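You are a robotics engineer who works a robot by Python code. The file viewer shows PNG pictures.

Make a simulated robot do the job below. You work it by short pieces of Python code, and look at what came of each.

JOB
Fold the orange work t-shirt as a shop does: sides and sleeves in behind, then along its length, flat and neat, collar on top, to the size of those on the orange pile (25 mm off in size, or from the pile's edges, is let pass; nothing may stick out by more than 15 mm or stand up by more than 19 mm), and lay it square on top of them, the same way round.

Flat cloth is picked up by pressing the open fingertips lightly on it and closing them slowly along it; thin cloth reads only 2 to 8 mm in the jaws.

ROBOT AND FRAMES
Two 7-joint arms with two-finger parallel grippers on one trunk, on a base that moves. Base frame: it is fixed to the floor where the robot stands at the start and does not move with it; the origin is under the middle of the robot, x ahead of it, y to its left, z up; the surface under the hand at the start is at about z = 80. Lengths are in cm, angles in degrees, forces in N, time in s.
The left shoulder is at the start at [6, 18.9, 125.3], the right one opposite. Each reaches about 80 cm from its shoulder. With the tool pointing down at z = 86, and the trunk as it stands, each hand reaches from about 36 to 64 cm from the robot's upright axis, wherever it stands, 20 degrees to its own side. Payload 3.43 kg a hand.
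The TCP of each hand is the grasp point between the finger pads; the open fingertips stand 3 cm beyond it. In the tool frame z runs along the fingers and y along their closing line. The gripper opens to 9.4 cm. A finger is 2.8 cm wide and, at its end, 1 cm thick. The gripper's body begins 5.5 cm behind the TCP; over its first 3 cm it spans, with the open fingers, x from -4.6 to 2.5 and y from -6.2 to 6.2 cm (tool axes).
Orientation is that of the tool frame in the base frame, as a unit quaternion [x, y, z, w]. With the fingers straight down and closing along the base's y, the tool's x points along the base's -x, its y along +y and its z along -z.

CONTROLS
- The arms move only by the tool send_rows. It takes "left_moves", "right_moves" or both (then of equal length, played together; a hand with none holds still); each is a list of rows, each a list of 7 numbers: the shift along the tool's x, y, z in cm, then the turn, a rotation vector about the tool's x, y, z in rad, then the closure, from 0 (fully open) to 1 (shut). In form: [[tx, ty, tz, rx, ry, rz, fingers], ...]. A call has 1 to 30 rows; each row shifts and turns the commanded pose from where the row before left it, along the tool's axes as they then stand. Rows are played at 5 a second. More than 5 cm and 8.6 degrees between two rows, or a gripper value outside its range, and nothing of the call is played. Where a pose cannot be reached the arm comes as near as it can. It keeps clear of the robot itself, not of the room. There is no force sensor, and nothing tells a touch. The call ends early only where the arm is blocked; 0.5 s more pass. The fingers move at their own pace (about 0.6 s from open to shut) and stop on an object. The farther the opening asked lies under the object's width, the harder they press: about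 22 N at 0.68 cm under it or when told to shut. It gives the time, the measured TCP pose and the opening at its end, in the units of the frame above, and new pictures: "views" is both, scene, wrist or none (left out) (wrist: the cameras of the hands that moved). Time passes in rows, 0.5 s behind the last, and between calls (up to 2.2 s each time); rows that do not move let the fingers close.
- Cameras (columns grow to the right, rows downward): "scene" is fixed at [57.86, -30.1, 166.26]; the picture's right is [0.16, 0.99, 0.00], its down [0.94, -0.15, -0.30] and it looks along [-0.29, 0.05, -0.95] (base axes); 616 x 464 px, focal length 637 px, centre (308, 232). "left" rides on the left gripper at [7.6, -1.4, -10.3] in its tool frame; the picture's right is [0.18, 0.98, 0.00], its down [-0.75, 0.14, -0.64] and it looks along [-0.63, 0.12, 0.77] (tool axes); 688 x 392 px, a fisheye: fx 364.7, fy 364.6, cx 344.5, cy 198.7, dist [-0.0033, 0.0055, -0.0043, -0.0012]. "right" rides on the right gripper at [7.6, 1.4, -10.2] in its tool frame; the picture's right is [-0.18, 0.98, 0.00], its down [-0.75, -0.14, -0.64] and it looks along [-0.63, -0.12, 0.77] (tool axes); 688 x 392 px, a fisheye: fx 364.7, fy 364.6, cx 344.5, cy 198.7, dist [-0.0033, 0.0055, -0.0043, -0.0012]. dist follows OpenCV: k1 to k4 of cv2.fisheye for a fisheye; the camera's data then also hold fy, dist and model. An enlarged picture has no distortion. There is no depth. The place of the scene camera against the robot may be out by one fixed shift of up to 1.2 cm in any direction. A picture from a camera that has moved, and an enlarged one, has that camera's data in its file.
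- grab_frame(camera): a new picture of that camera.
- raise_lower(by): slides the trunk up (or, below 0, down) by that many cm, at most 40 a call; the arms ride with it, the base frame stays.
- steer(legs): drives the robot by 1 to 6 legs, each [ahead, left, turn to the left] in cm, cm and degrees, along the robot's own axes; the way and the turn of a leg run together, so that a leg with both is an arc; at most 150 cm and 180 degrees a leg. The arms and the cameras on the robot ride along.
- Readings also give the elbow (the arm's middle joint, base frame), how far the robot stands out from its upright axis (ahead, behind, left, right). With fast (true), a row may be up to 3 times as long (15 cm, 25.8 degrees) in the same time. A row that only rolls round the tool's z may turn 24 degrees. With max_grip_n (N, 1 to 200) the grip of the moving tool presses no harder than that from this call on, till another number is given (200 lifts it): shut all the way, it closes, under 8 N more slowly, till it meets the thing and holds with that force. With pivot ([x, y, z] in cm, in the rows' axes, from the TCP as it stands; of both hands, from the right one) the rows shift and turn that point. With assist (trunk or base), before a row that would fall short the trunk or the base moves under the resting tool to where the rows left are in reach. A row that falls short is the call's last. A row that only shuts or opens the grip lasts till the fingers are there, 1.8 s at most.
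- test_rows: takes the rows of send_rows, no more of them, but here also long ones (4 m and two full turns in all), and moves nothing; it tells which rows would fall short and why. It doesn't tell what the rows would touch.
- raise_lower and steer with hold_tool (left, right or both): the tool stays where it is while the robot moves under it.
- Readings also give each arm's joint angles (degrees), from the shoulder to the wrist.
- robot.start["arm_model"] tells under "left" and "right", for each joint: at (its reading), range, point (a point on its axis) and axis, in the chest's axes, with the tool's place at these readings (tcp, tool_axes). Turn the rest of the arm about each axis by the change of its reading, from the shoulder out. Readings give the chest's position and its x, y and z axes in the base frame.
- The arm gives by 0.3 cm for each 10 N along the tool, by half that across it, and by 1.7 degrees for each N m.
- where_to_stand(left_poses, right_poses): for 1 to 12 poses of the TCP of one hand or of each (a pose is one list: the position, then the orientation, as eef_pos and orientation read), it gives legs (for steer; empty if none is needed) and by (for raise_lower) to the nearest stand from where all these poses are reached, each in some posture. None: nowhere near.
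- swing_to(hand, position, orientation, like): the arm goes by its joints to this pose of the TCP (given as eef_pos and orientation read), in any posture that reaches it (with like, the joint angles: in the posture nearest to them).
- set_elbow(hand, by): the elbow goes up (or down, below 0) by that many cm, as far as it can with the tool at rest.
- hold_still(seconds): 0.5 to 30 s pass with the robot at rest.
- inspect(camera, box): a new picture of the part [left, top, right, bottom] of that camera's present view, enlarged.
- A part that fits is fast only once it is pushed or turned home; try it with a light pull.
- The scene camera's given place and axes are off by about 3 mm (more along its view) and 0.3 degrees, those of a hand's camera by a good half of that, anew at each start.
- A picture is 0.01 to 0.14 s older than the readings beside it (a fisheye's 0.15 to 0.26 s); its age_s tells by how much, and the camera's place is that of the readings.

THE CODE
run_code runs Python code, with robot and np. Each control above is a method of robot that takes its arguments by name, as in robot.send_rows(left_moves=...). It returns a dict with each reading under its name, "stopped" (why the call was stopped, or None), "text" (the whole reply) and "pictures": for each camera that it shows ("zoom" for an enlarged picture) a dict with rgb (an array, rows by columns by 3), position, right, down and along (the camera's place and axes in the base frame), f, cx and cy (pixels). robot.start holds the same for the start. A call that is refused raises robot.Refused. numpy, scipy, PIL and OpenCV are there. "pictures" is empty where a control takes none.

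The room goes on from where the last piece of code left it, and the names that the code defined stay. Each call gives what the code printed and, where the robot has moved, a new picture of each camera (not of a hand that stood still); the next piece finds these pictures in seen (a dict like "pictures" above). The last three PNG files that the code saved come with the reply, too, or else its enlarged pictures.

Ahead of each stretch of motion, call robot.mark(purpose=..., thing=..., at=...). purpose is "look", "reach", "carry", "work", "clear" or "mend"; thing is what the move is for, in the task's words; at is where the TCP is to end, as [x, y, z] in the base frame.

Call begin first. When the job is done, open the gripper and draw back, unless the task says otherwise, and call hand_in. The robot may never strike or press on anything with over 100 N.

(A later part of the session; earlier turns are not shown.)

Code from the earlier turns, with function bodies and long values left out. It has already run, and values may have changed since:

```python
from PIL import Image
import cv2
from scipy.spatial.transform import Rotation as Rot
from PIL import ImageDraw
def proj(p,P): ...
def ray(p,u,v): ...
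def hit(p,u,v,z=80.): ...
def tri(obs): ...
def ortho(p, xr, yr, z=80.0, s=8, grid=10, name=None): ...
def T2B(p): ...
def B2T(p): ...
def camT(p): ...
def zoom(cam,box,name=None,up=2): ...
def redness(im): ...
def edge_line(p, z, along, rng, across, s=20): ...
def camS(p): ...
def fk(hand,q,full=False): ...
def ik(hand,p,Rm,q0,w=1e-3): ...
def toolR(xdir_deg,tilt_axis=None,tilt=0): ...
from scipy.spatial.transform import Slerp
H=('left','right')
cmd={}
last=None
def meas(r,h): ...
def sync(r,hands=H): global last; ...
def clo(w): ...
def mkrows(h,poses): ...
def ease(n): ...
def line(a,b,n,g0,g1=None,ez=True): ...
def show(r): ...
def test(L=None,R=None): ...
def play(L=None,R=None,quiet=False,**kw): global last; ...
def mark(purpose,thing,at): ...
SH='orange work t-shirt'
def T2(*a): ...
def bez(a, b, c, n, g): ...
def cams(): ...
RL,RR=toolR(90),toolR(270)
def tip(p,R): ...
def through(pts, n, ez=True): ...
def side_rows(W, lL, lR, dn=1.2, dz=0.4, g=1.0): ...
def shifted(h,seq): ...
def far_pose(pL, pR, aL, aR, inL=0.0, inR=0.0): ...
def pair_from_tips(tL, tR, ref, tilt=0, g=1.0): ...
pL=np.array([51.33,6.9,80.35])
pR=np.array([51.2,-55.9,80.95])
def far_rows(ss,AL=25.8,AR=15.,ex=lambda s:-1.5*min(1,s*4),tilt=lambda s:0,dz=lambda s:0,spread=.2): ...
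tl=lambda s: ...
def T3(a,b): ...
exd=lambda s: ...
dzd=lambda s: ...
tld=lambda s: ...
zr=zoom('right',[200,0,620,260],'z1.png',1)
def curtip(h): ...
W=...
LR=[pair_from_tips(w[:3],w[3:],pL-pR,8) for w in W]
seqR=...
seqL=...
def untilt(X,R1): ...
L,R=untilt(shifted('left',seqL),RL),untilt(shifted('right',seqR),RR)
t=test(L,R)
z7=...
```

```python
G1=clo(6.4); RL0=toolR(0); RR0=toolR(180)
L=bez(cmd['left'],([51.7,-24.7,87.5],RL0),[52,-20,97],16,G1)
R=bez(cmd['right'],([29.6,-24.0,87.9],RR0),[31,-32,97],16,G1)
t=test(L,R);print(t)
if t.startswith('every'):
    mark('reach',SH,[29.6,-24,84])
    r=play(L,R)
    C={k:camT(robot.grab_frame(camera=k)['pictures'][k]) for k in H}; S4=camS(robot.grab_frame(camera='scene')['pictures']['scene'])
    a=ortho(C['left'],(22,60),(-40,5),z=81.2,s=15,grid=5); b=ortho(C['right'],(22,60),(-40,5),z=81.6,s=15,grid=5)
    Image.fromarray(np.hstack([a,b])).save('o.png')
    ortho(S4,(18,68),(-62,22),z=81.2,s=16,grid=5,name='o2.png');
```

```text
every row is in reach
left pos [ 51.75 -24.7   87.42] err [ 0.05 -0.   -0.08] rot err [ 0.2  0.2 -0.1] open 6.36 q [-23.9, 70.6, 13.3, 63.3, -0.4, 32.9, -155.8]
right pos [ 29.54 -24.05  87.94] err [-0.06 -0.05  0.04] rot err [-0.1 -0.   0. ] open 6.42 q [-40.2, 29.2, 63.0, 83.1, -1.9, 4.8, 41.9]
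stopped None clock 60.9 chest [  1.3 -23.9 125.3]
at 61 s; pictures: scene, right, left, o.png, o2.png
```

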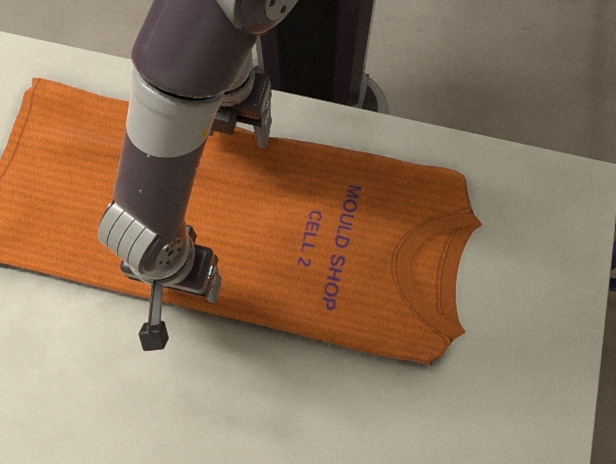

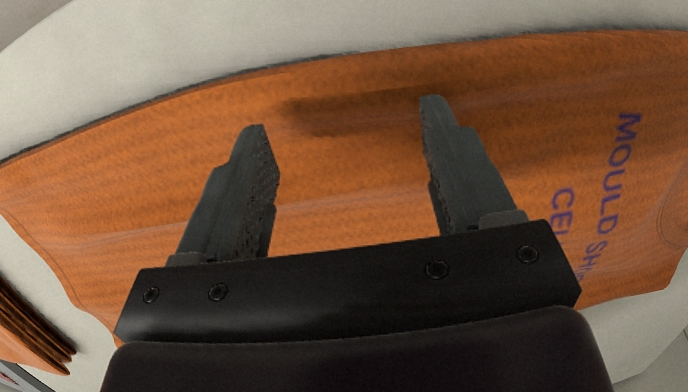

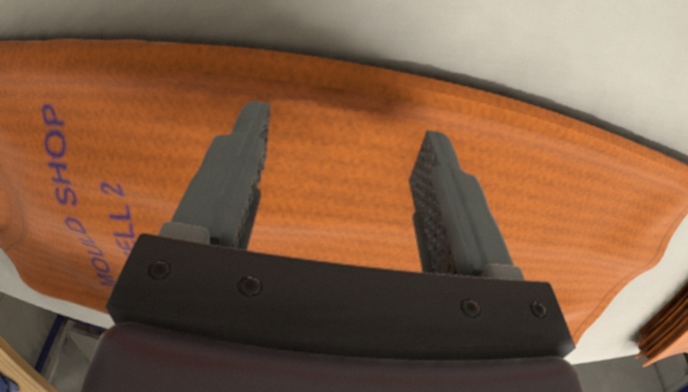

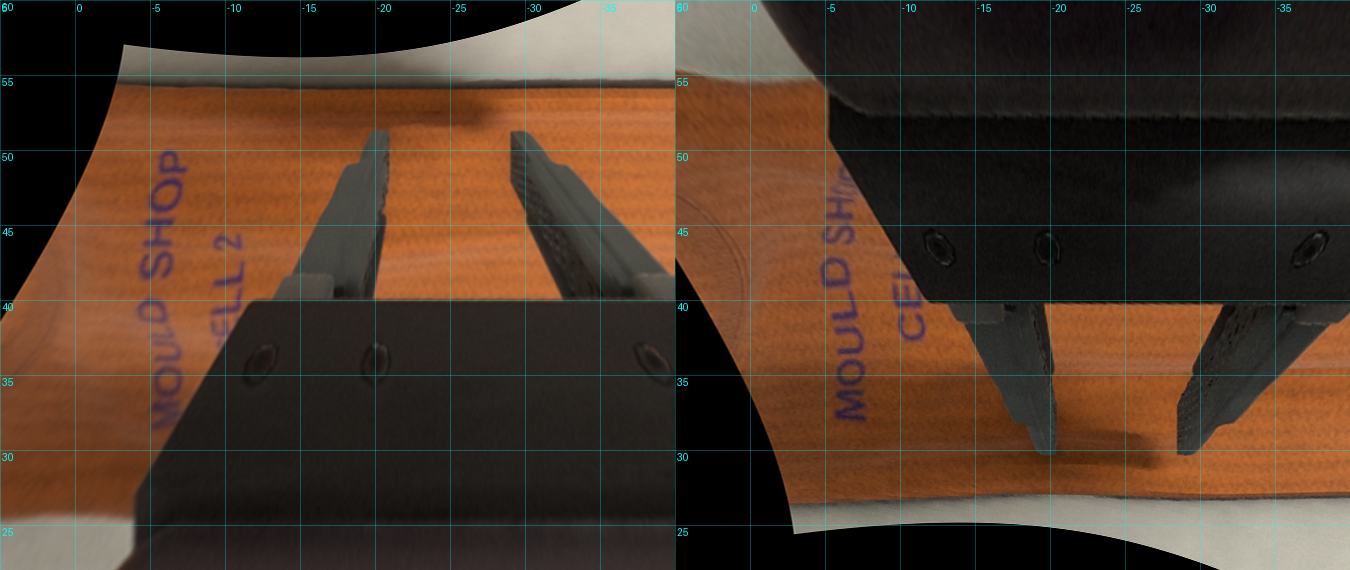

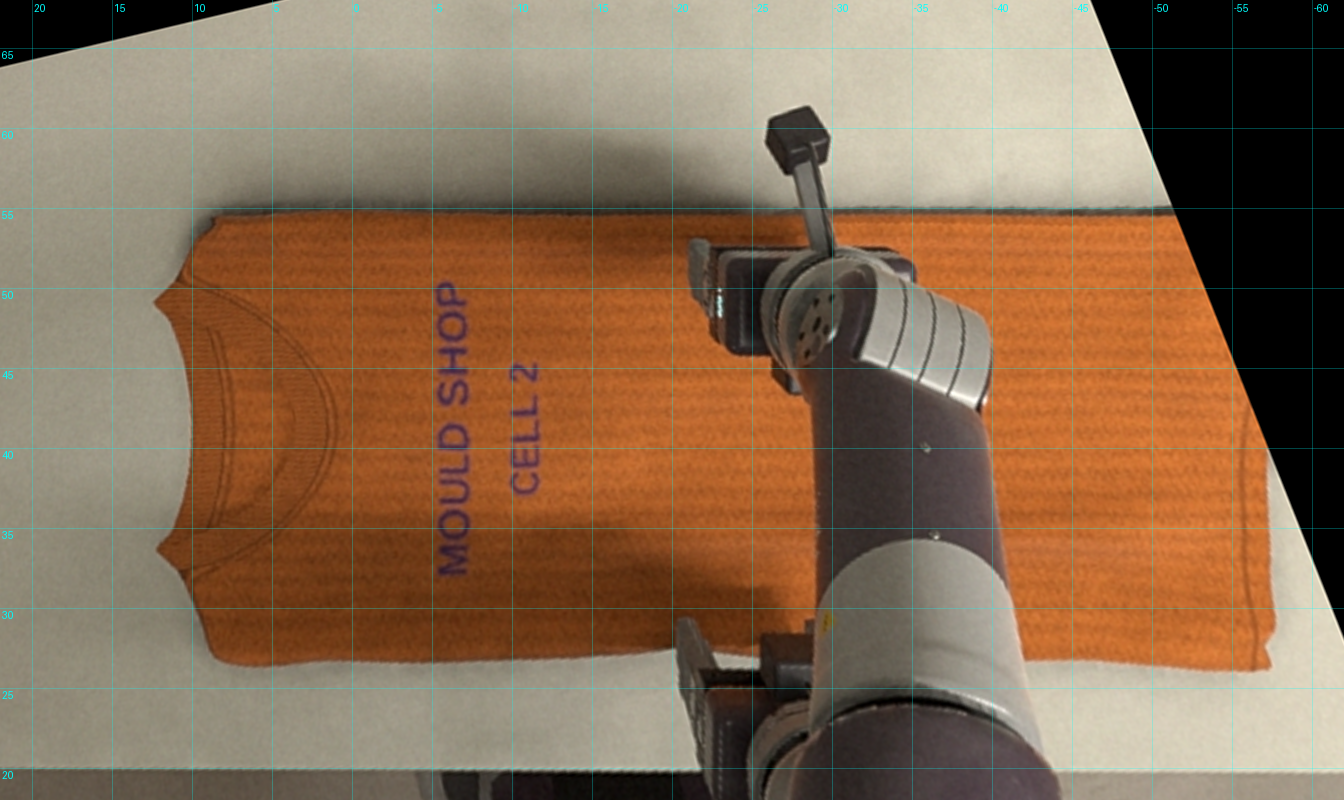

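```python
za=robot.inspect(camera='scene',box=[225,95,305,155])['pictures']['zoom']; zb=robot.inspect(camera='scene',box=[170,250,250,310])['pictures']['zoom']
za=camS(za); zb=camS(zb)
ims=[]
for z,h in ((za,'right'),(zb,'left')):
    p,Rm=meas(last,h); I=Image.fromarray(z['rgb']).resize((1232,928),Image.LANCZOS); D=ImageDraw.Draw(I)
    w=last[h+'_opening']/2
    for sy in(-1,1):
        pts=[p+Rm@np.array([x,sy*y,3.]) for x,y in((-1.4,w),(1.4,w),(1.4,w+1),(-1.4,w+1),(-1.4,w))]
        D.line([tuple(proj(z,q)*2) for q in pts],fill=(0,255,0))
    ims.append(np.array(I))
Image.fromarray(ims[0]).save('z1.png');Image.fromarray(ims[1]).save('z2.png')
# print patches: match scene ortho with each hand's ortho over heights
def gray(im): 
    im=im.astype(np.float32); return im[...,2]/(im[...,0]+1)
for h,ns in (('left',(48,45,42,39,35)),('right',(34,37,40,43))):
    for n0 in ns:
        out=[]
        for z in (81,81.5,82,82.5,83):
            A=gray(ortho(S4,(n0-2,n0+2),(-8.5,-4.2),z=z,s=20,grid=0)); B=gray(ortho(C[h],(n0-5,n0+5),(-11.5,-1.2),z=z,s=20,grid=0))
            m=cv2.matchTemplate(B,A,cv2.TM_CCOEFF_NORMED); _,v,_,(c,rw)=cv2.minMaxLoc(m)
            out.append((z,round(-(rw-60)/20,2),round(-(c-60)/20,2),round(v,2)))
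        print(h,n0,out)
```

```text
left 48 [(81, -0.5, 0.15, 0.64), (81.5, -2.85, 0.15, 0.69), (82, -2.5, -0.4, 0.7), (82.5, -2.2, -0.9, 0.71), (83, 0.35, -1.7, 0.73)]
left 45 [(81, -1.05, 1.0, 0.91), (81.5, -0.75, 0.45, 0.93), (82, -0.4, -0.1, 0.93), (82.5, -0.1, -0.6, 0.94), (83, 0.25, -1.15, 0.94)]
left 42 [(81, -1.55, 1.3, 0.87), (81.5, -1.1, 0.75, 0.89), (82, -0.65, 0.15, 0.89), (82.5, -0.25, -0.4, 0.89), (83, 0.2, -0.95, 0.87)]
left 39 [(81, -2.85, 0.5, 0.74), (81.5, -2.3, -0.05, 0.75), (82, -1.75, -0.55, 0.76), (82.5, -1.2, -1.05, 0.76), (83, -0.65, -1.55, 0.73)]
left 35 [(81, -0.85, 0.5, 0.76), (81.5, 1.85, -0.1, 0.72), (82, 2.4, -0.65, 0.73), (82.5, 2.9, -1.15, 0.74), (83, 3.0, -1.55, 0.57)]
right 34 [(81, 0.55, 0.25, 0.91), (81.5, -0.05, -0.25, 0.89), (82, -0.6, -0.75, 0.89), (82.5, -1.1, -1.2, 0.89), (83, -1.65, -1.7, 0.9)]
right 37 [(81, -1.45, 0.3, 0.76), (81.5, -0.1, -0.2, 0.8), (82, -0.7, -0.7, 0.83), (82.5, -1.3, -1.2, 0.85), (83, -1.9, -1.7, 0.85)]
right 40 [(81, -1.45, 0.4, 0.79), (81.5, -2.1, -0.1, 0.77), (82, -2.75, -0.6, 0.76), (82.5, 2.6, -0.4, 0.69), (83, 1.75, -0.9, 0.7)]
right 43 [(81, 1.9, 1.05, 0.84), (81.5, 1.1, 0.55, 0.8), (82, 0.4, 0.1, 0.78), (82.5, -0.3, -0.4, 0.77), (83, -1.05, -0.9, 0.78)]
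at 61 s; pictures: z1.png, z2.png
```

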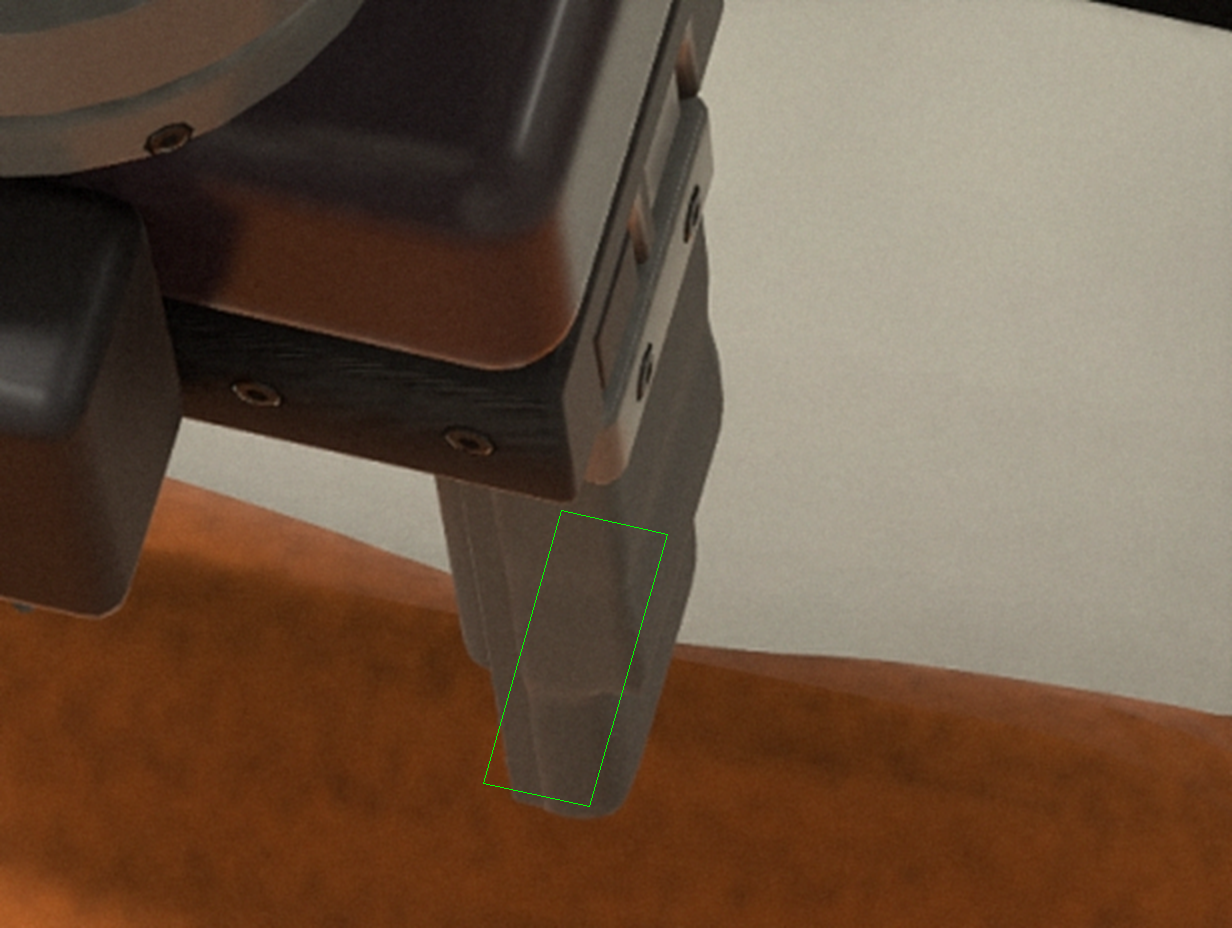

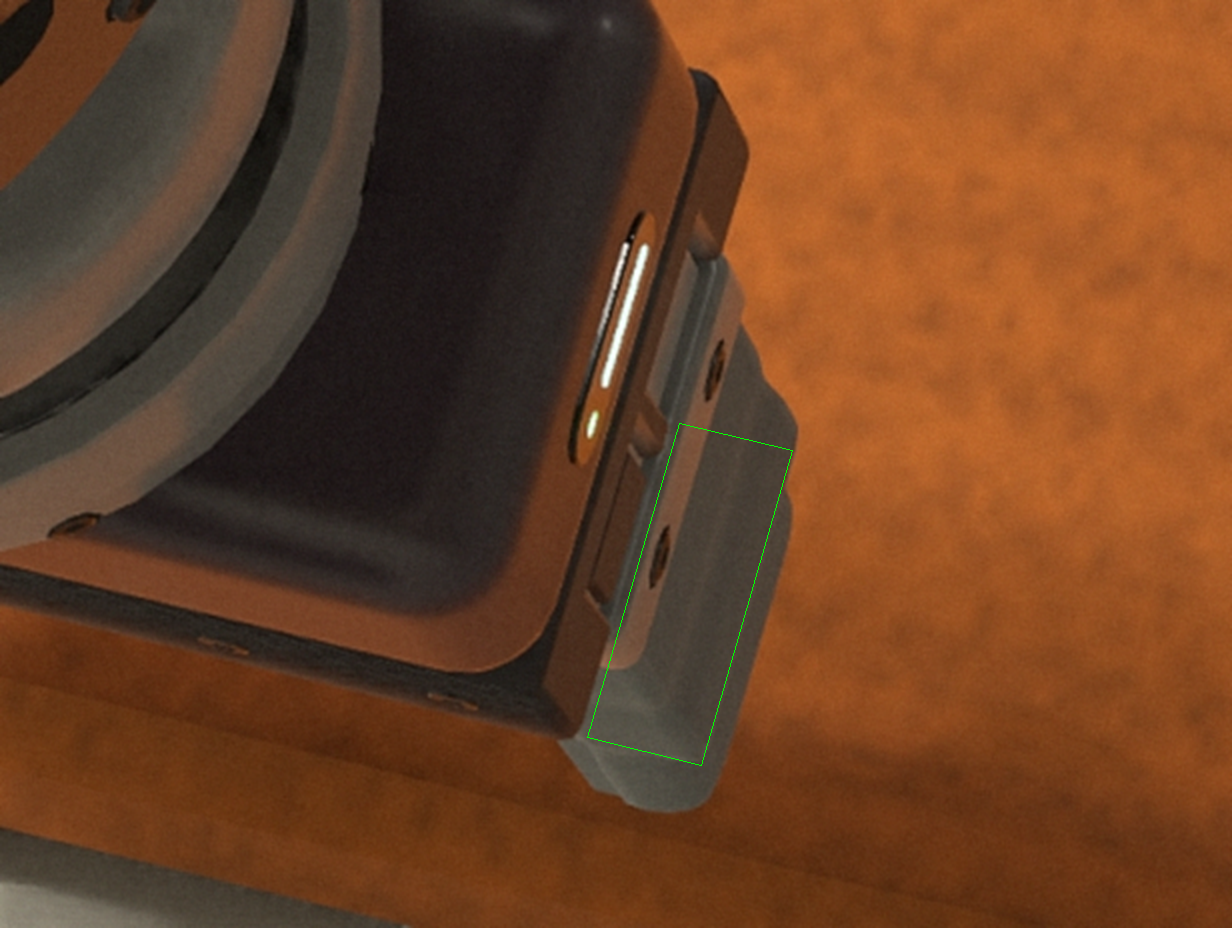

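```python
L=line(cmd['left'],([52.0,-24.4,83.55],RL0),7,G1); R=line(cmd['right'],([29.3,-24.4,83.9],RR0),7,G1)
r=play(L,R)
z6=zoom('right',[200,20,500,200],'z1.png',1); z7=zoom('left',[200,20,500,200],'z2.png',1)
```

```text
left pos [ 52.03 -24.46  83.66] err [ 0.03 -0.06  0.11] rot err [ 0.2  0.  -0.1] open 6.36 q [-23.4, 78.7, 8.9, 60.3, -0.4, 32.1, -156.2]
right pos [ 29.3  -24.41  84.08] err [ 0.   -0.01  0.18] rot err [-0.2 -0.   0. ] open 6.42 q [-39.9, 35.0, 66.5, 75.5, -3.2, 3.0, 42.9]
stopped None clock 62.7 chest [  1.2 -23.9 125. ]
at 63 s; pictures: scene, right, left, z1.png, z2.png
```

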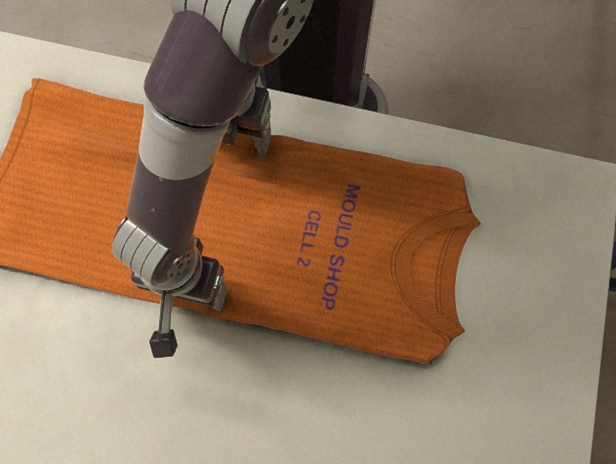

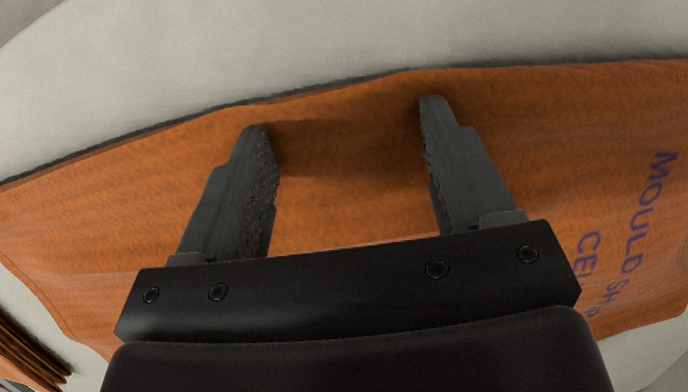

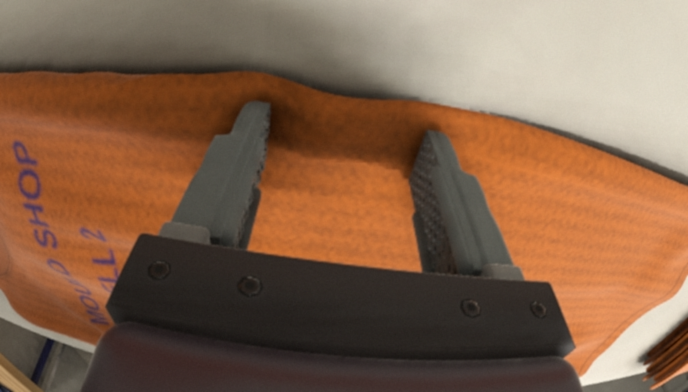

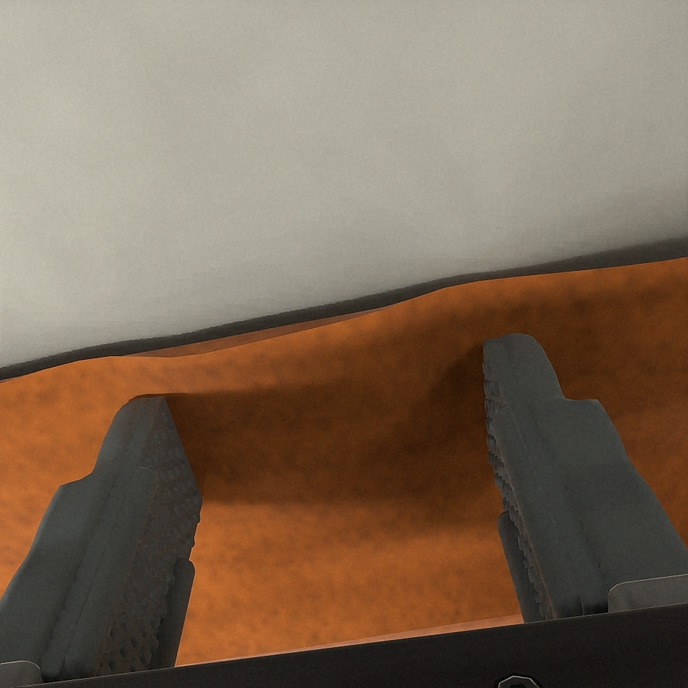

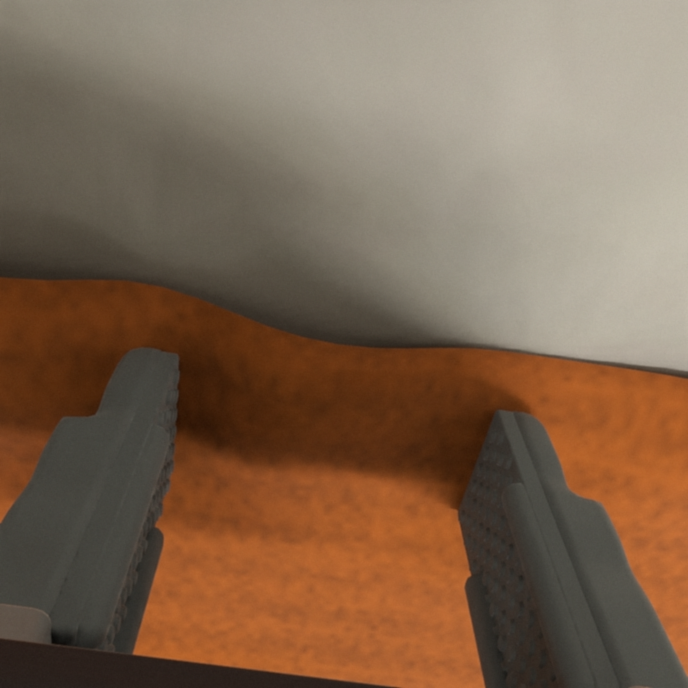

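```python
ws=[6.4,5.9,5.4,4.9,4.4,3.9,3.4,2.9,2.4,1.9,1.4,0,0]
r=play(shifted('left',[([0,0,-.17],w) for w in ws]),shifted('right',[([0,0,-.12],w) for w in ws]))
z6=zoom('right',[240,20,440,180],'z1.png',1); z7=zoom('left',[240,20,440,180],'z2.png',1)
S5=camS(robot.grab_frame(camera='scene')['pictures']['scene']); ortho(S5,(18,68),(-62,22),z=81.2,s=16,grid=5,name='o2.png');
```

```text
left pos [ 52.05 -24.4   83.61] err [0.05 0.   0.23] rot err [ 0.  -0.1  0.1] open 0.84 q [-23.3, 78.8, 9.0, 60.2, -0.2, 31.9, -156.4]
right pos [ 29.27 -24.36  84.03] err [-0.03  0.04  0.25] rot err [ 0.  -0.1 -0.1] open 0.87 q [-39.8, 35.4, 66.0, 76.1, -1.8, 2.4, 41.7]
stopped None clock 71.0 chest [  1.2 -23.9 125. ]
at 71 s; pictures: scene, right, left, z1.png, z2.png, o2.png
```

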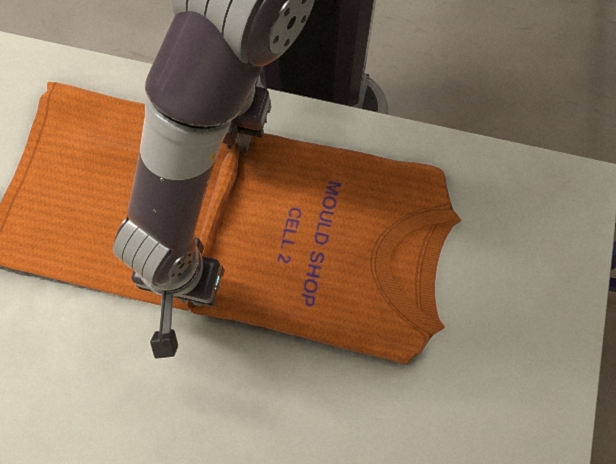

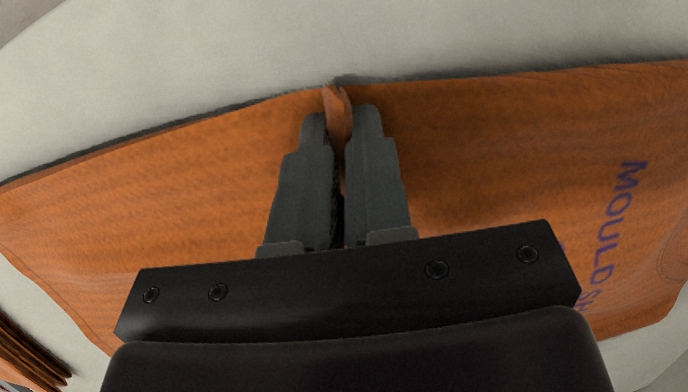

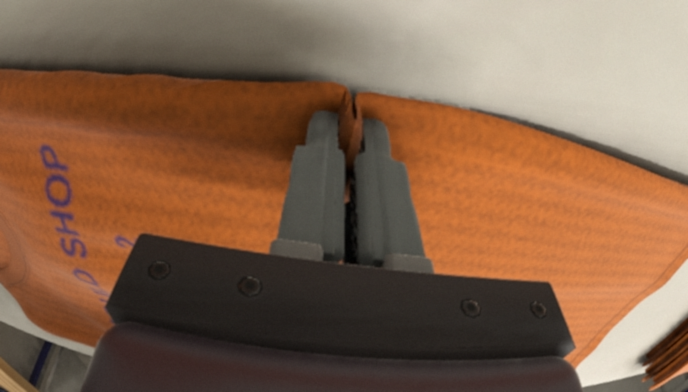

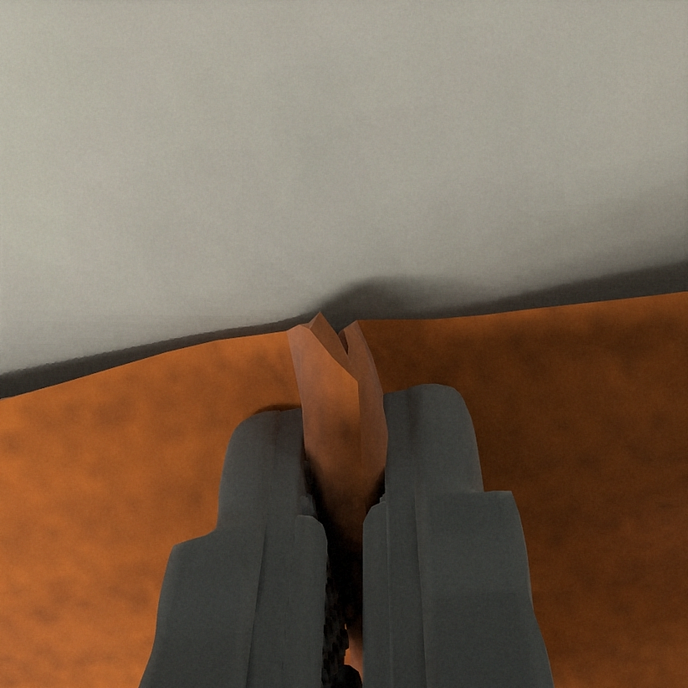

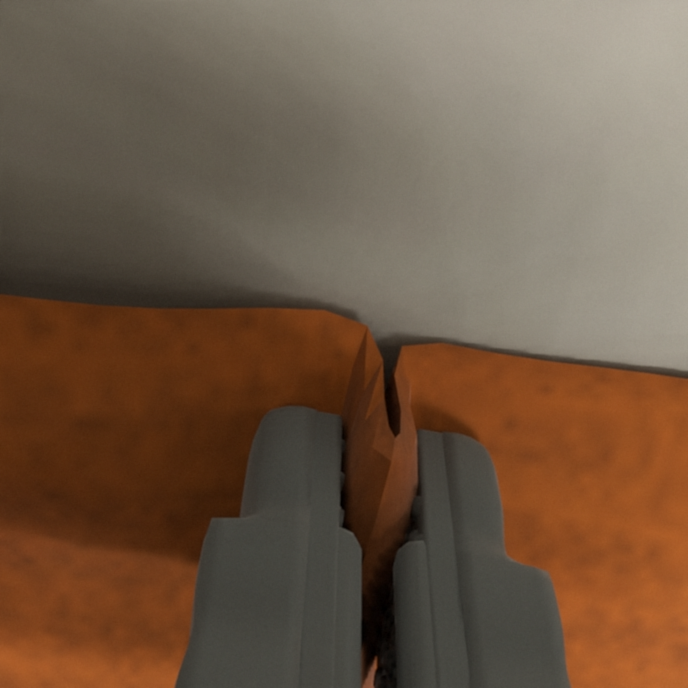

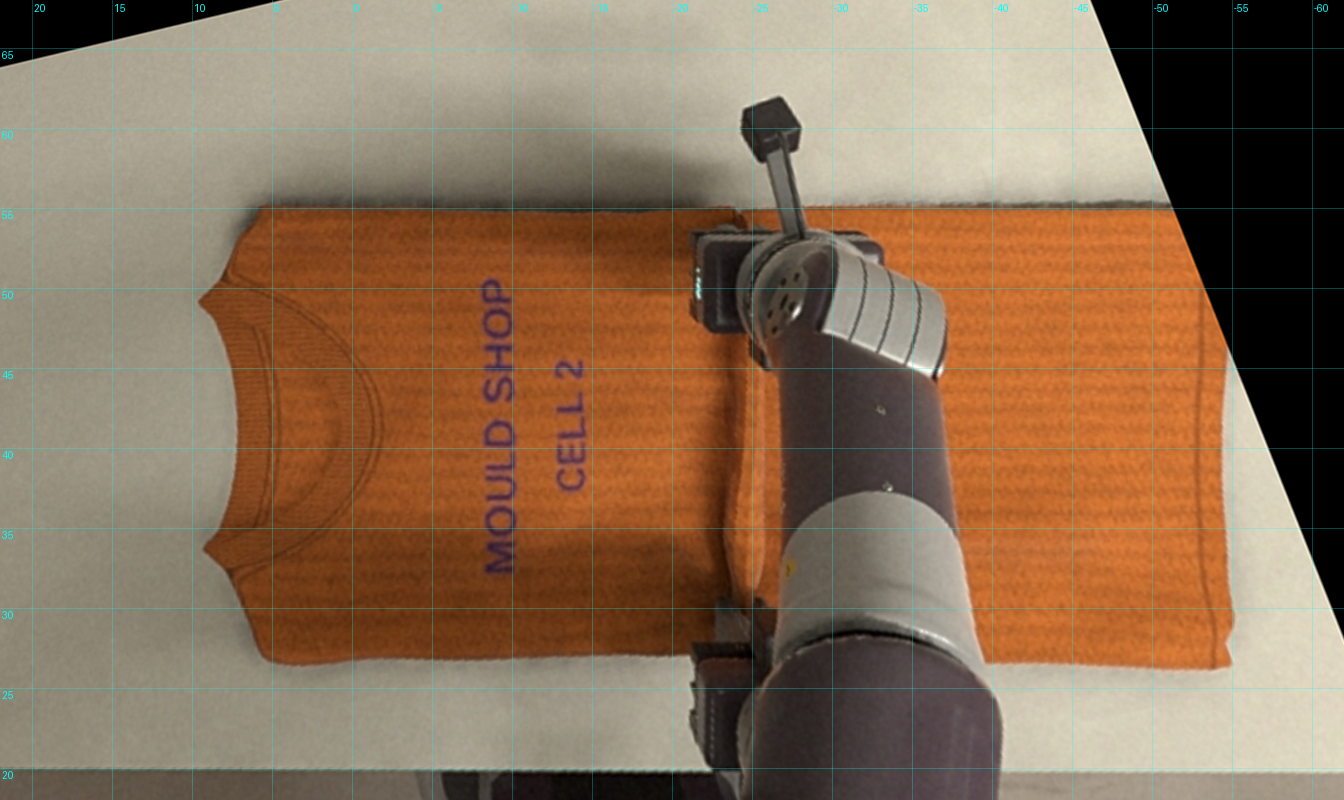

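```python
mark('work',SH+': fold it along its length',[29.3,-24.4,121])
r=robot.raise_lower(by=16); sync(r); show(r)
z6=zoom('right',[160,0,520,220],'z1.png',1); z7=zoom('left',[160,0,520,220],'z2.png',1)
```

```text
left pos [ 52.02 -24.4   99.33] err [0. 0. 0.] rot err [0. 0. 0.] open 0.81 q [-23.3, 76.7, 10.7, 60.7, 0.0, 31.8, -156.5]
right pos [ 29.27 -24.43  99.79] err [0. 0. 0.] rot err [0. 0. 0.] open 0.87 q [-39.9, 32.6, 67.9, 76.0, -0.9, 3.3, 40.8]
stopped None clock 75.8 chest [  1.3 -23.9 140.1]
at 76 s; pictures: scene, right, left, z1.png, z2.png
```

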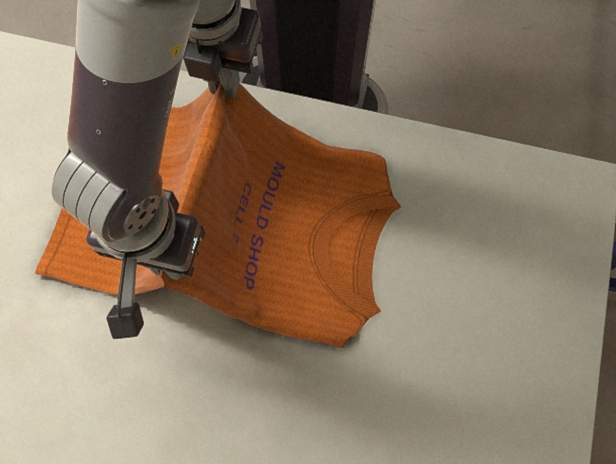

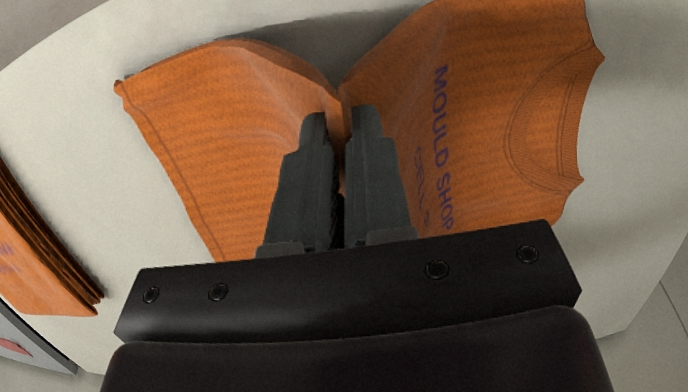

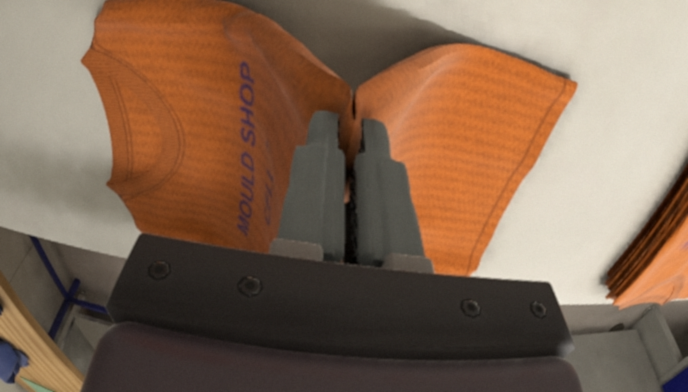

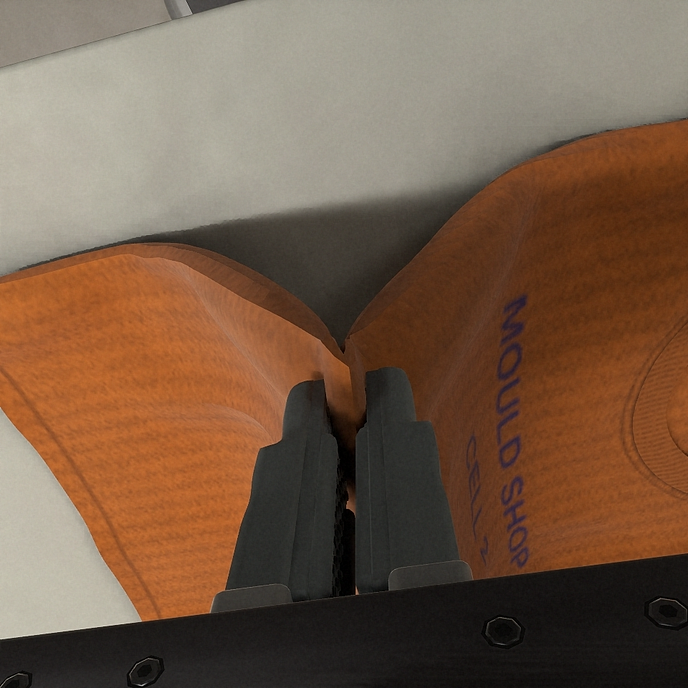

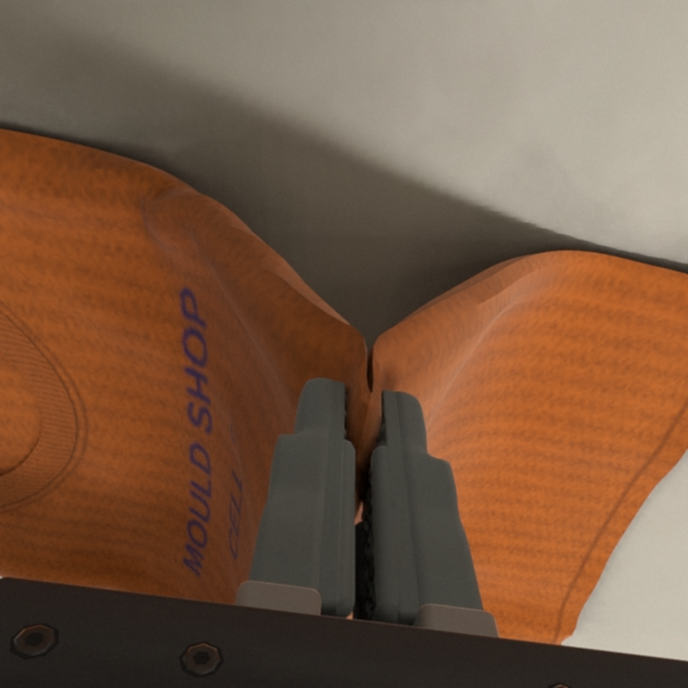

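```python
up=20.5
L=line(cmd['left'],(cmd['left'][0]+[0,0,up],RL0),16,1.); R=line(cmd['right'],(cmd['right'][0]+[0,0,up],RR0),16,1.)
t=test(L,R);print(t)
if t.startswith('every'):
    r=play(L,R)
    z6=zoom('right',[220,0,460,200],'z1.png',2); z7=zoom('left',[220,0,460,200],'z2.png',2)
    zs=robot.inspect(camera='scene',box=[40,0,400,270])['pictures']['zoom']; Image.fromarray(zs['rgb']).resize((1232,928),Image.LANCZOS).save('z3.png')
```

```text
every row is in reach
left pos [ 52.06 -24.39 119.9 ] err [0.04 0.02 0.07] rot err [ 0.  -0.1  0.1] open 0.81 q [-23.3, 48.4, 9.1, 77.4, -0.1, 45.0, -156.4]
right pos [ 29.28 -24.51 120.39] err [ 0.   -0.09  0.1 ] rot err [ 0.  -0.1 -0.2] open 0.87 q [-39.8, -2.8, 54.9, 102.4, -0.2, 25.4, 40.0]
stopped None clock 79.7 chest [  1.3 -23.9 141. ]
at 81 s; pictures: scene, right, left, z1.png, z2.png, z3.png
```

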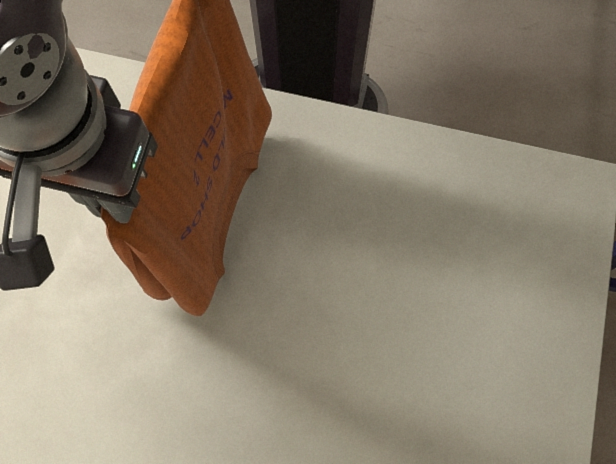

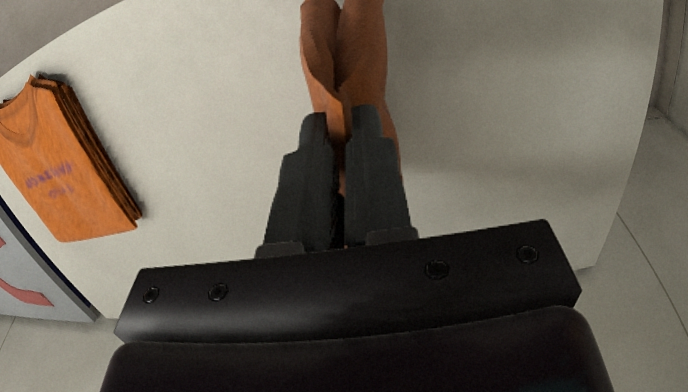

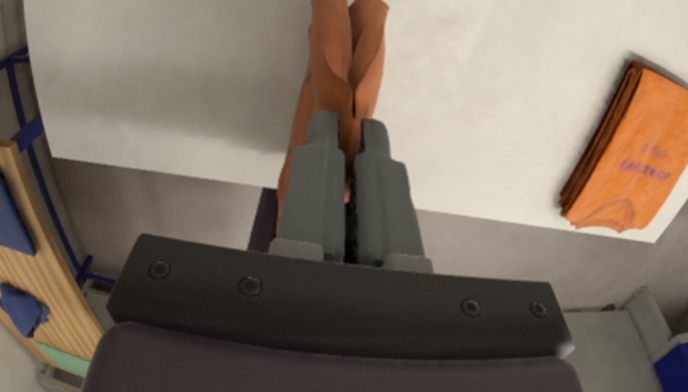

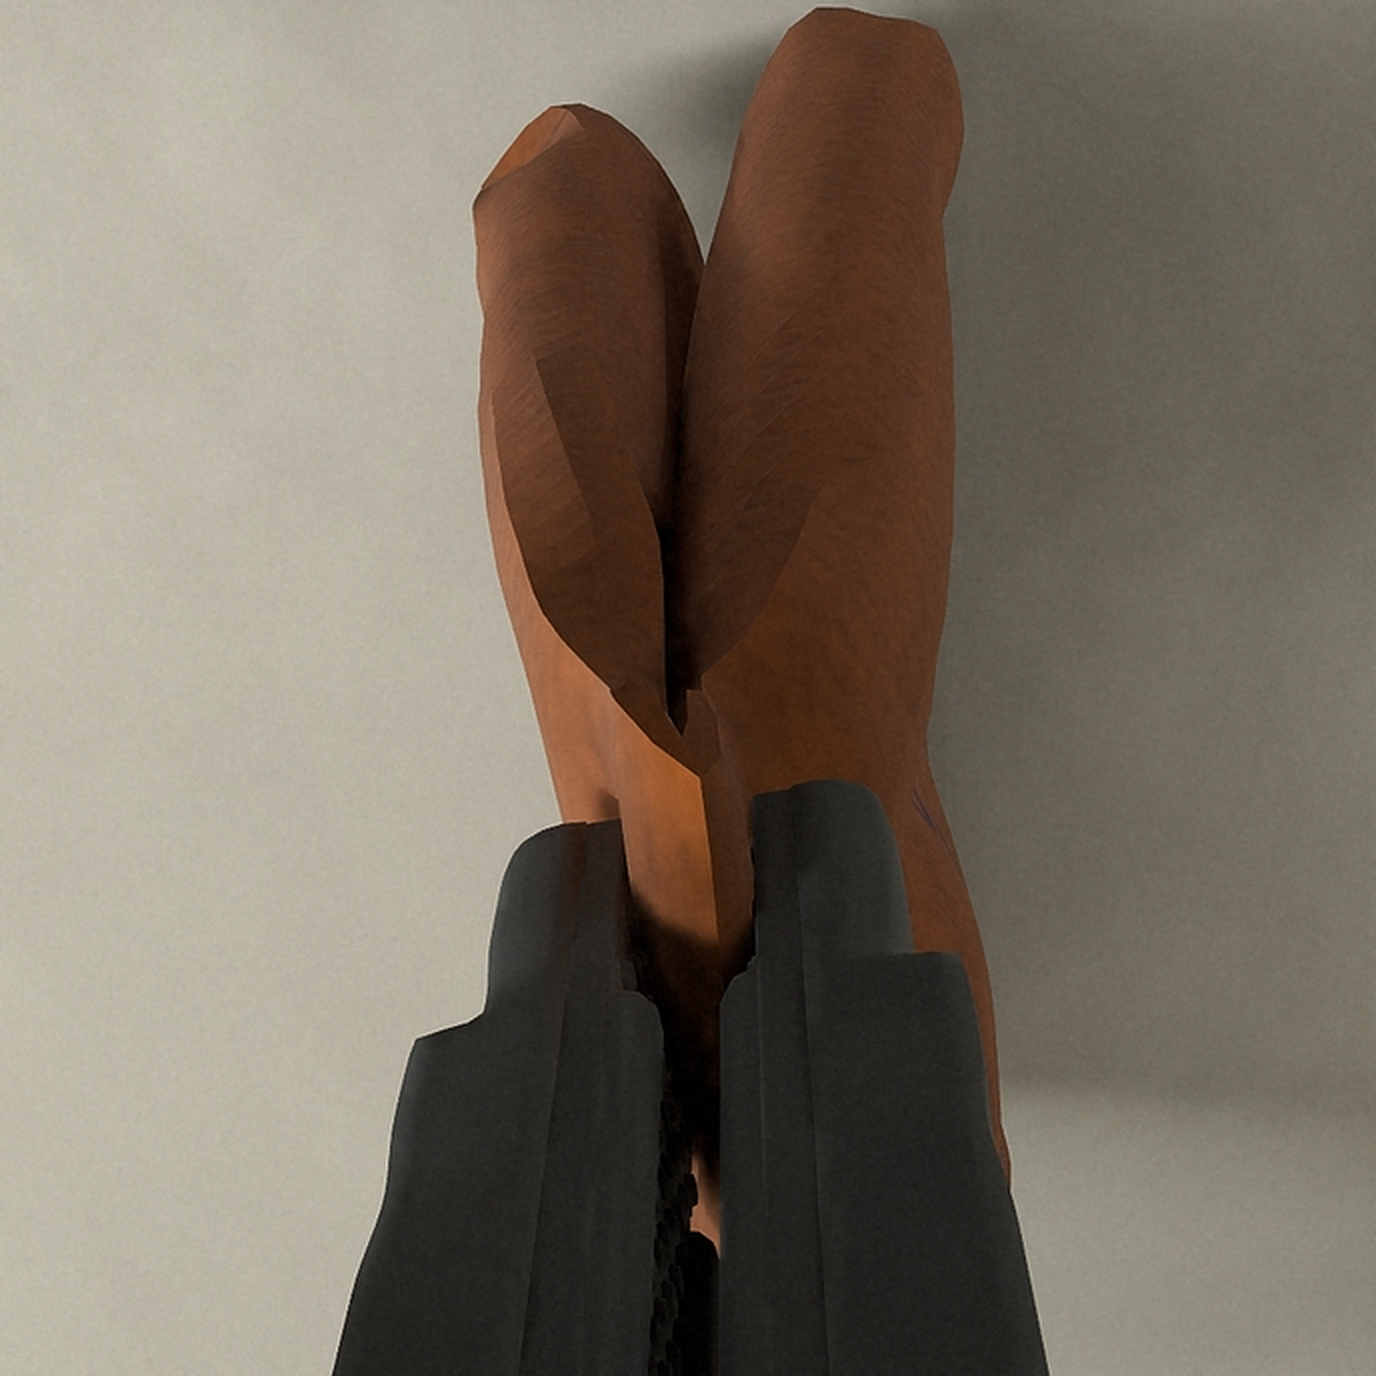

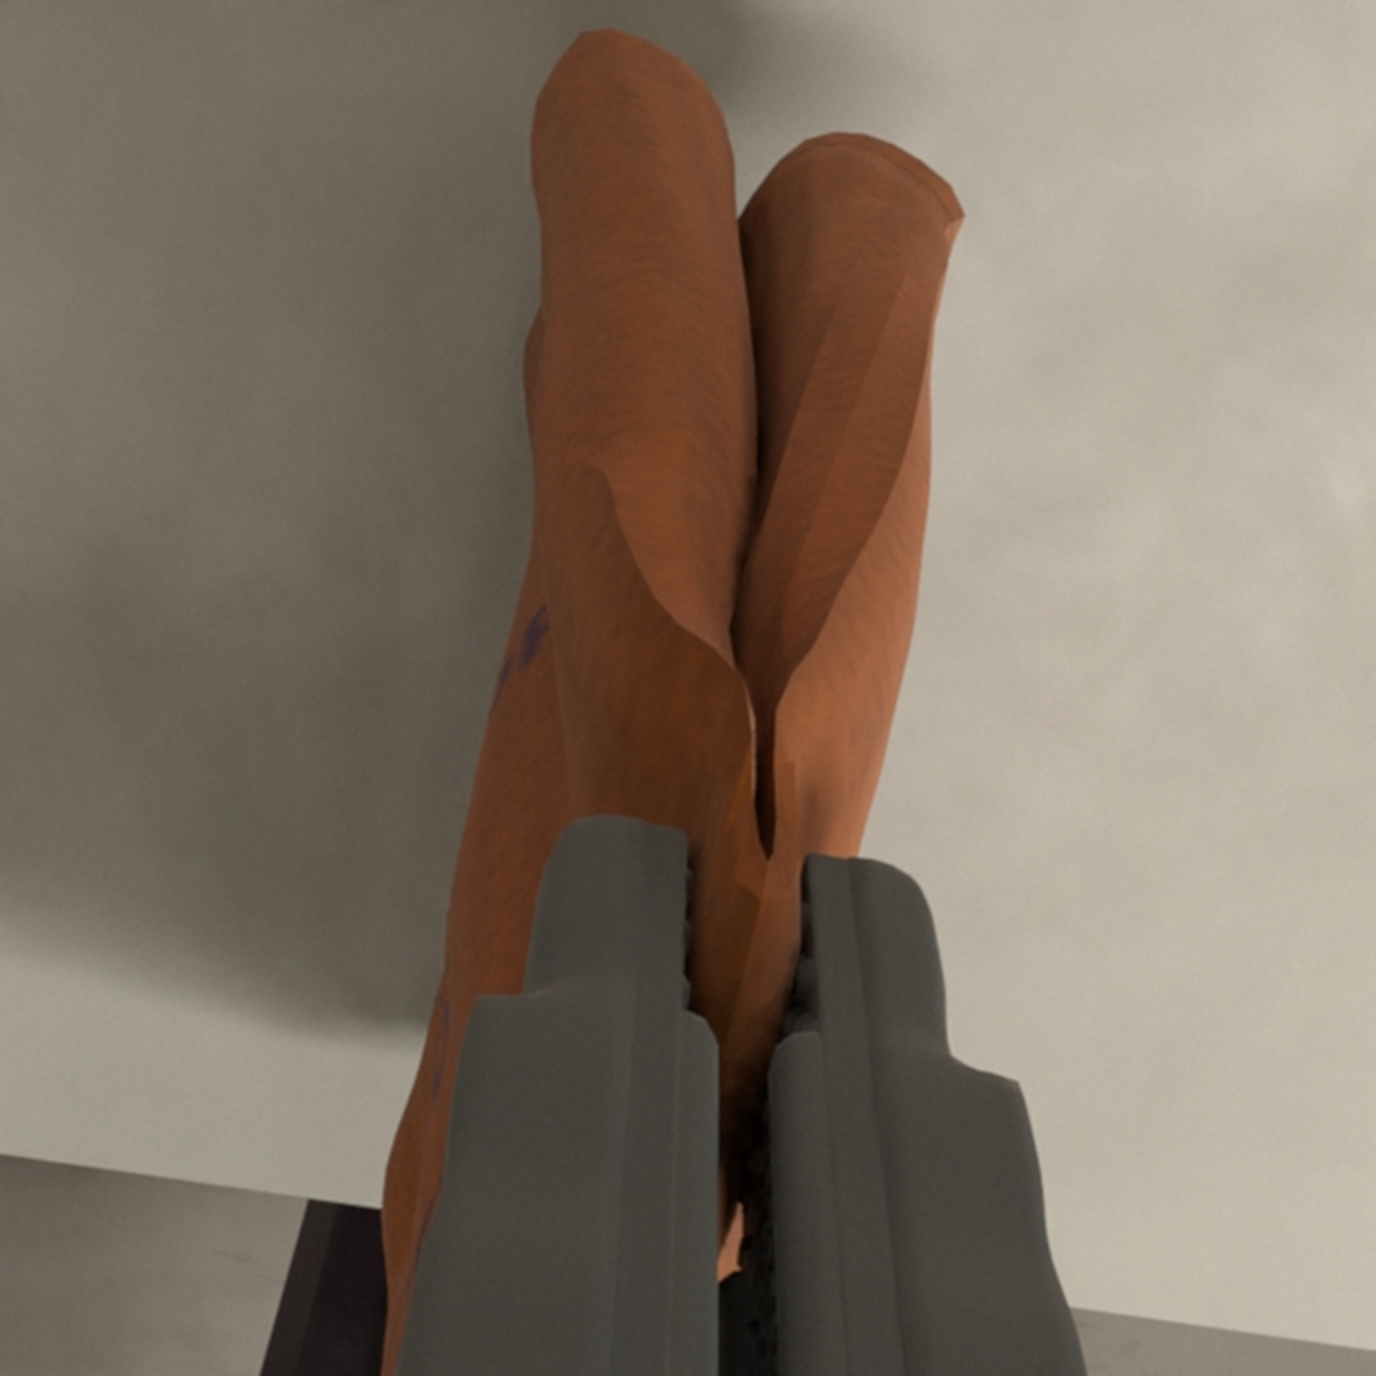

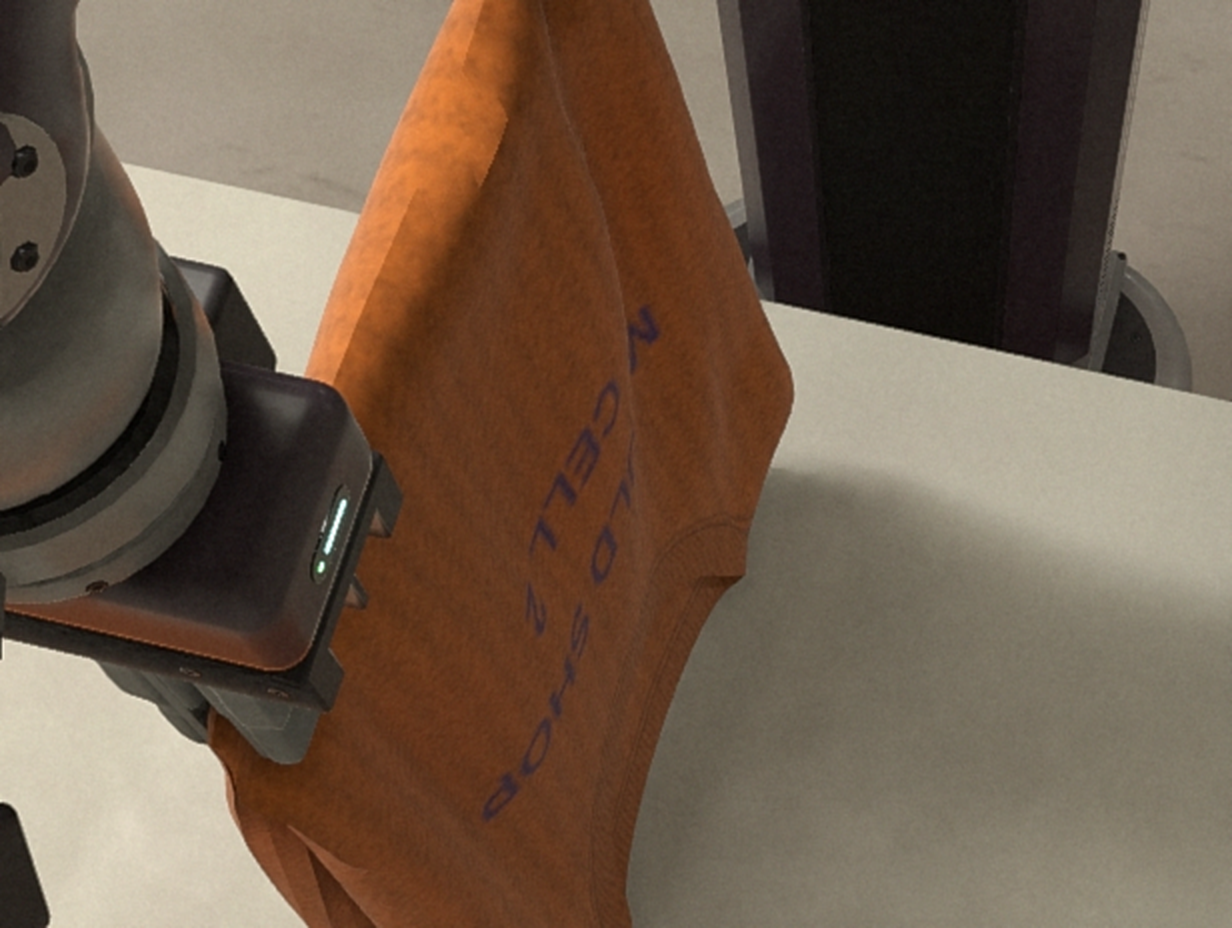

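```python
C6=cams(); S6=C6['scene']
def onl(p,u,v,l):
    d=ray(p,u,v); o=np.array(p['position']); return (o+d*(l-o[1])/d[1]).round(1)
def onn(p,u,v,n):
    d=ray(p,u,v); o=np.array(p['position']); return (o+d*(n-o[0])/d[0]).round(1)
print('near sh',tri([(S6,271,115),(z6,940/2,25/2)]))
print('far sh',tri([(S6,203,315),(z7,600/2,30/2)]))
print('far hem',tri([(S6,165,299),(z7,850/2,135/2)]))
for nm,uv in dict(nsh=(271,115),nneck=(258,168),fneck=(224,277),fsh=(203,315),fhem=(165,299)).items():
    print(nm,[hit(S6,*uv,z).round(1) for z in (83.5,87)])
print('R cam',[hit(z6,u/2,v/2,87).round(1) for u,v in((820,10),(570,105),(475,205))])
print('L cam',[hit(z7,u/2,v/2,87).round(1) for u,v in((600,30),(850,135),(962,215))])
zs2=robot.inspect(camera='scene',box=[90,150,330,330])['pictures']['zoom']; Image.fromarray(zs2['rgb']).resize((1232,928),Image.LANCZOS).save('z3.png')
zp=zoom('right',[0,60,170,260],'z1.png',1); zq=zoom('left',[540,40,688,250],'z2.png',1)
```

```text
near sh (array([ 26.75873457, -19.54185802,  86.92700693]), [array([ 1.1, -0.3]), array([-3.2,  3.2])])
far sh (array([ 55.28843832, -21.34333961,  85.4040957 ]), [array([ 0.7, -2.4]), array([ 1.2, -9.4])])
far hem (array([ 54.35238471, -26.86466963,  84.80802624]), [array([ 0.5, -2.3]), array([ 1.2, -8.6])])
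nsh [array([ 25.1, -20.3,  83.5]), array([ 26.9, -19.7,  87. ])]
nneck [array([ 33.6, -20. ,  83.5]), array([ 35. , -19.4,  87. ])]
fneck [array([ 49.8, -20.4,  83.5]), array([ 50.5, -19.8,  87. ])]
fsh [array([ 55.4, -21.7,  83.5]), array([ 55.8, -21. ,  87. ])]
fhem [array([ 54.5, -27.2,  83.5]), array([ 55. , -26.2,  87. ])]
R cam [array([ 26. , -21.7,  87. ]), array([ 26.6, -27. ,  87. ]), array([ 28. , -29.4,  87. ])]
L cam [array([ 55.1, -21.4,  87. ]), array([ 54.3, -26.7,  87. ]), array([ 53.3, -29.3,  87. ])]
at 81 s; pictures: z3.png, z1.png, z2.png
```

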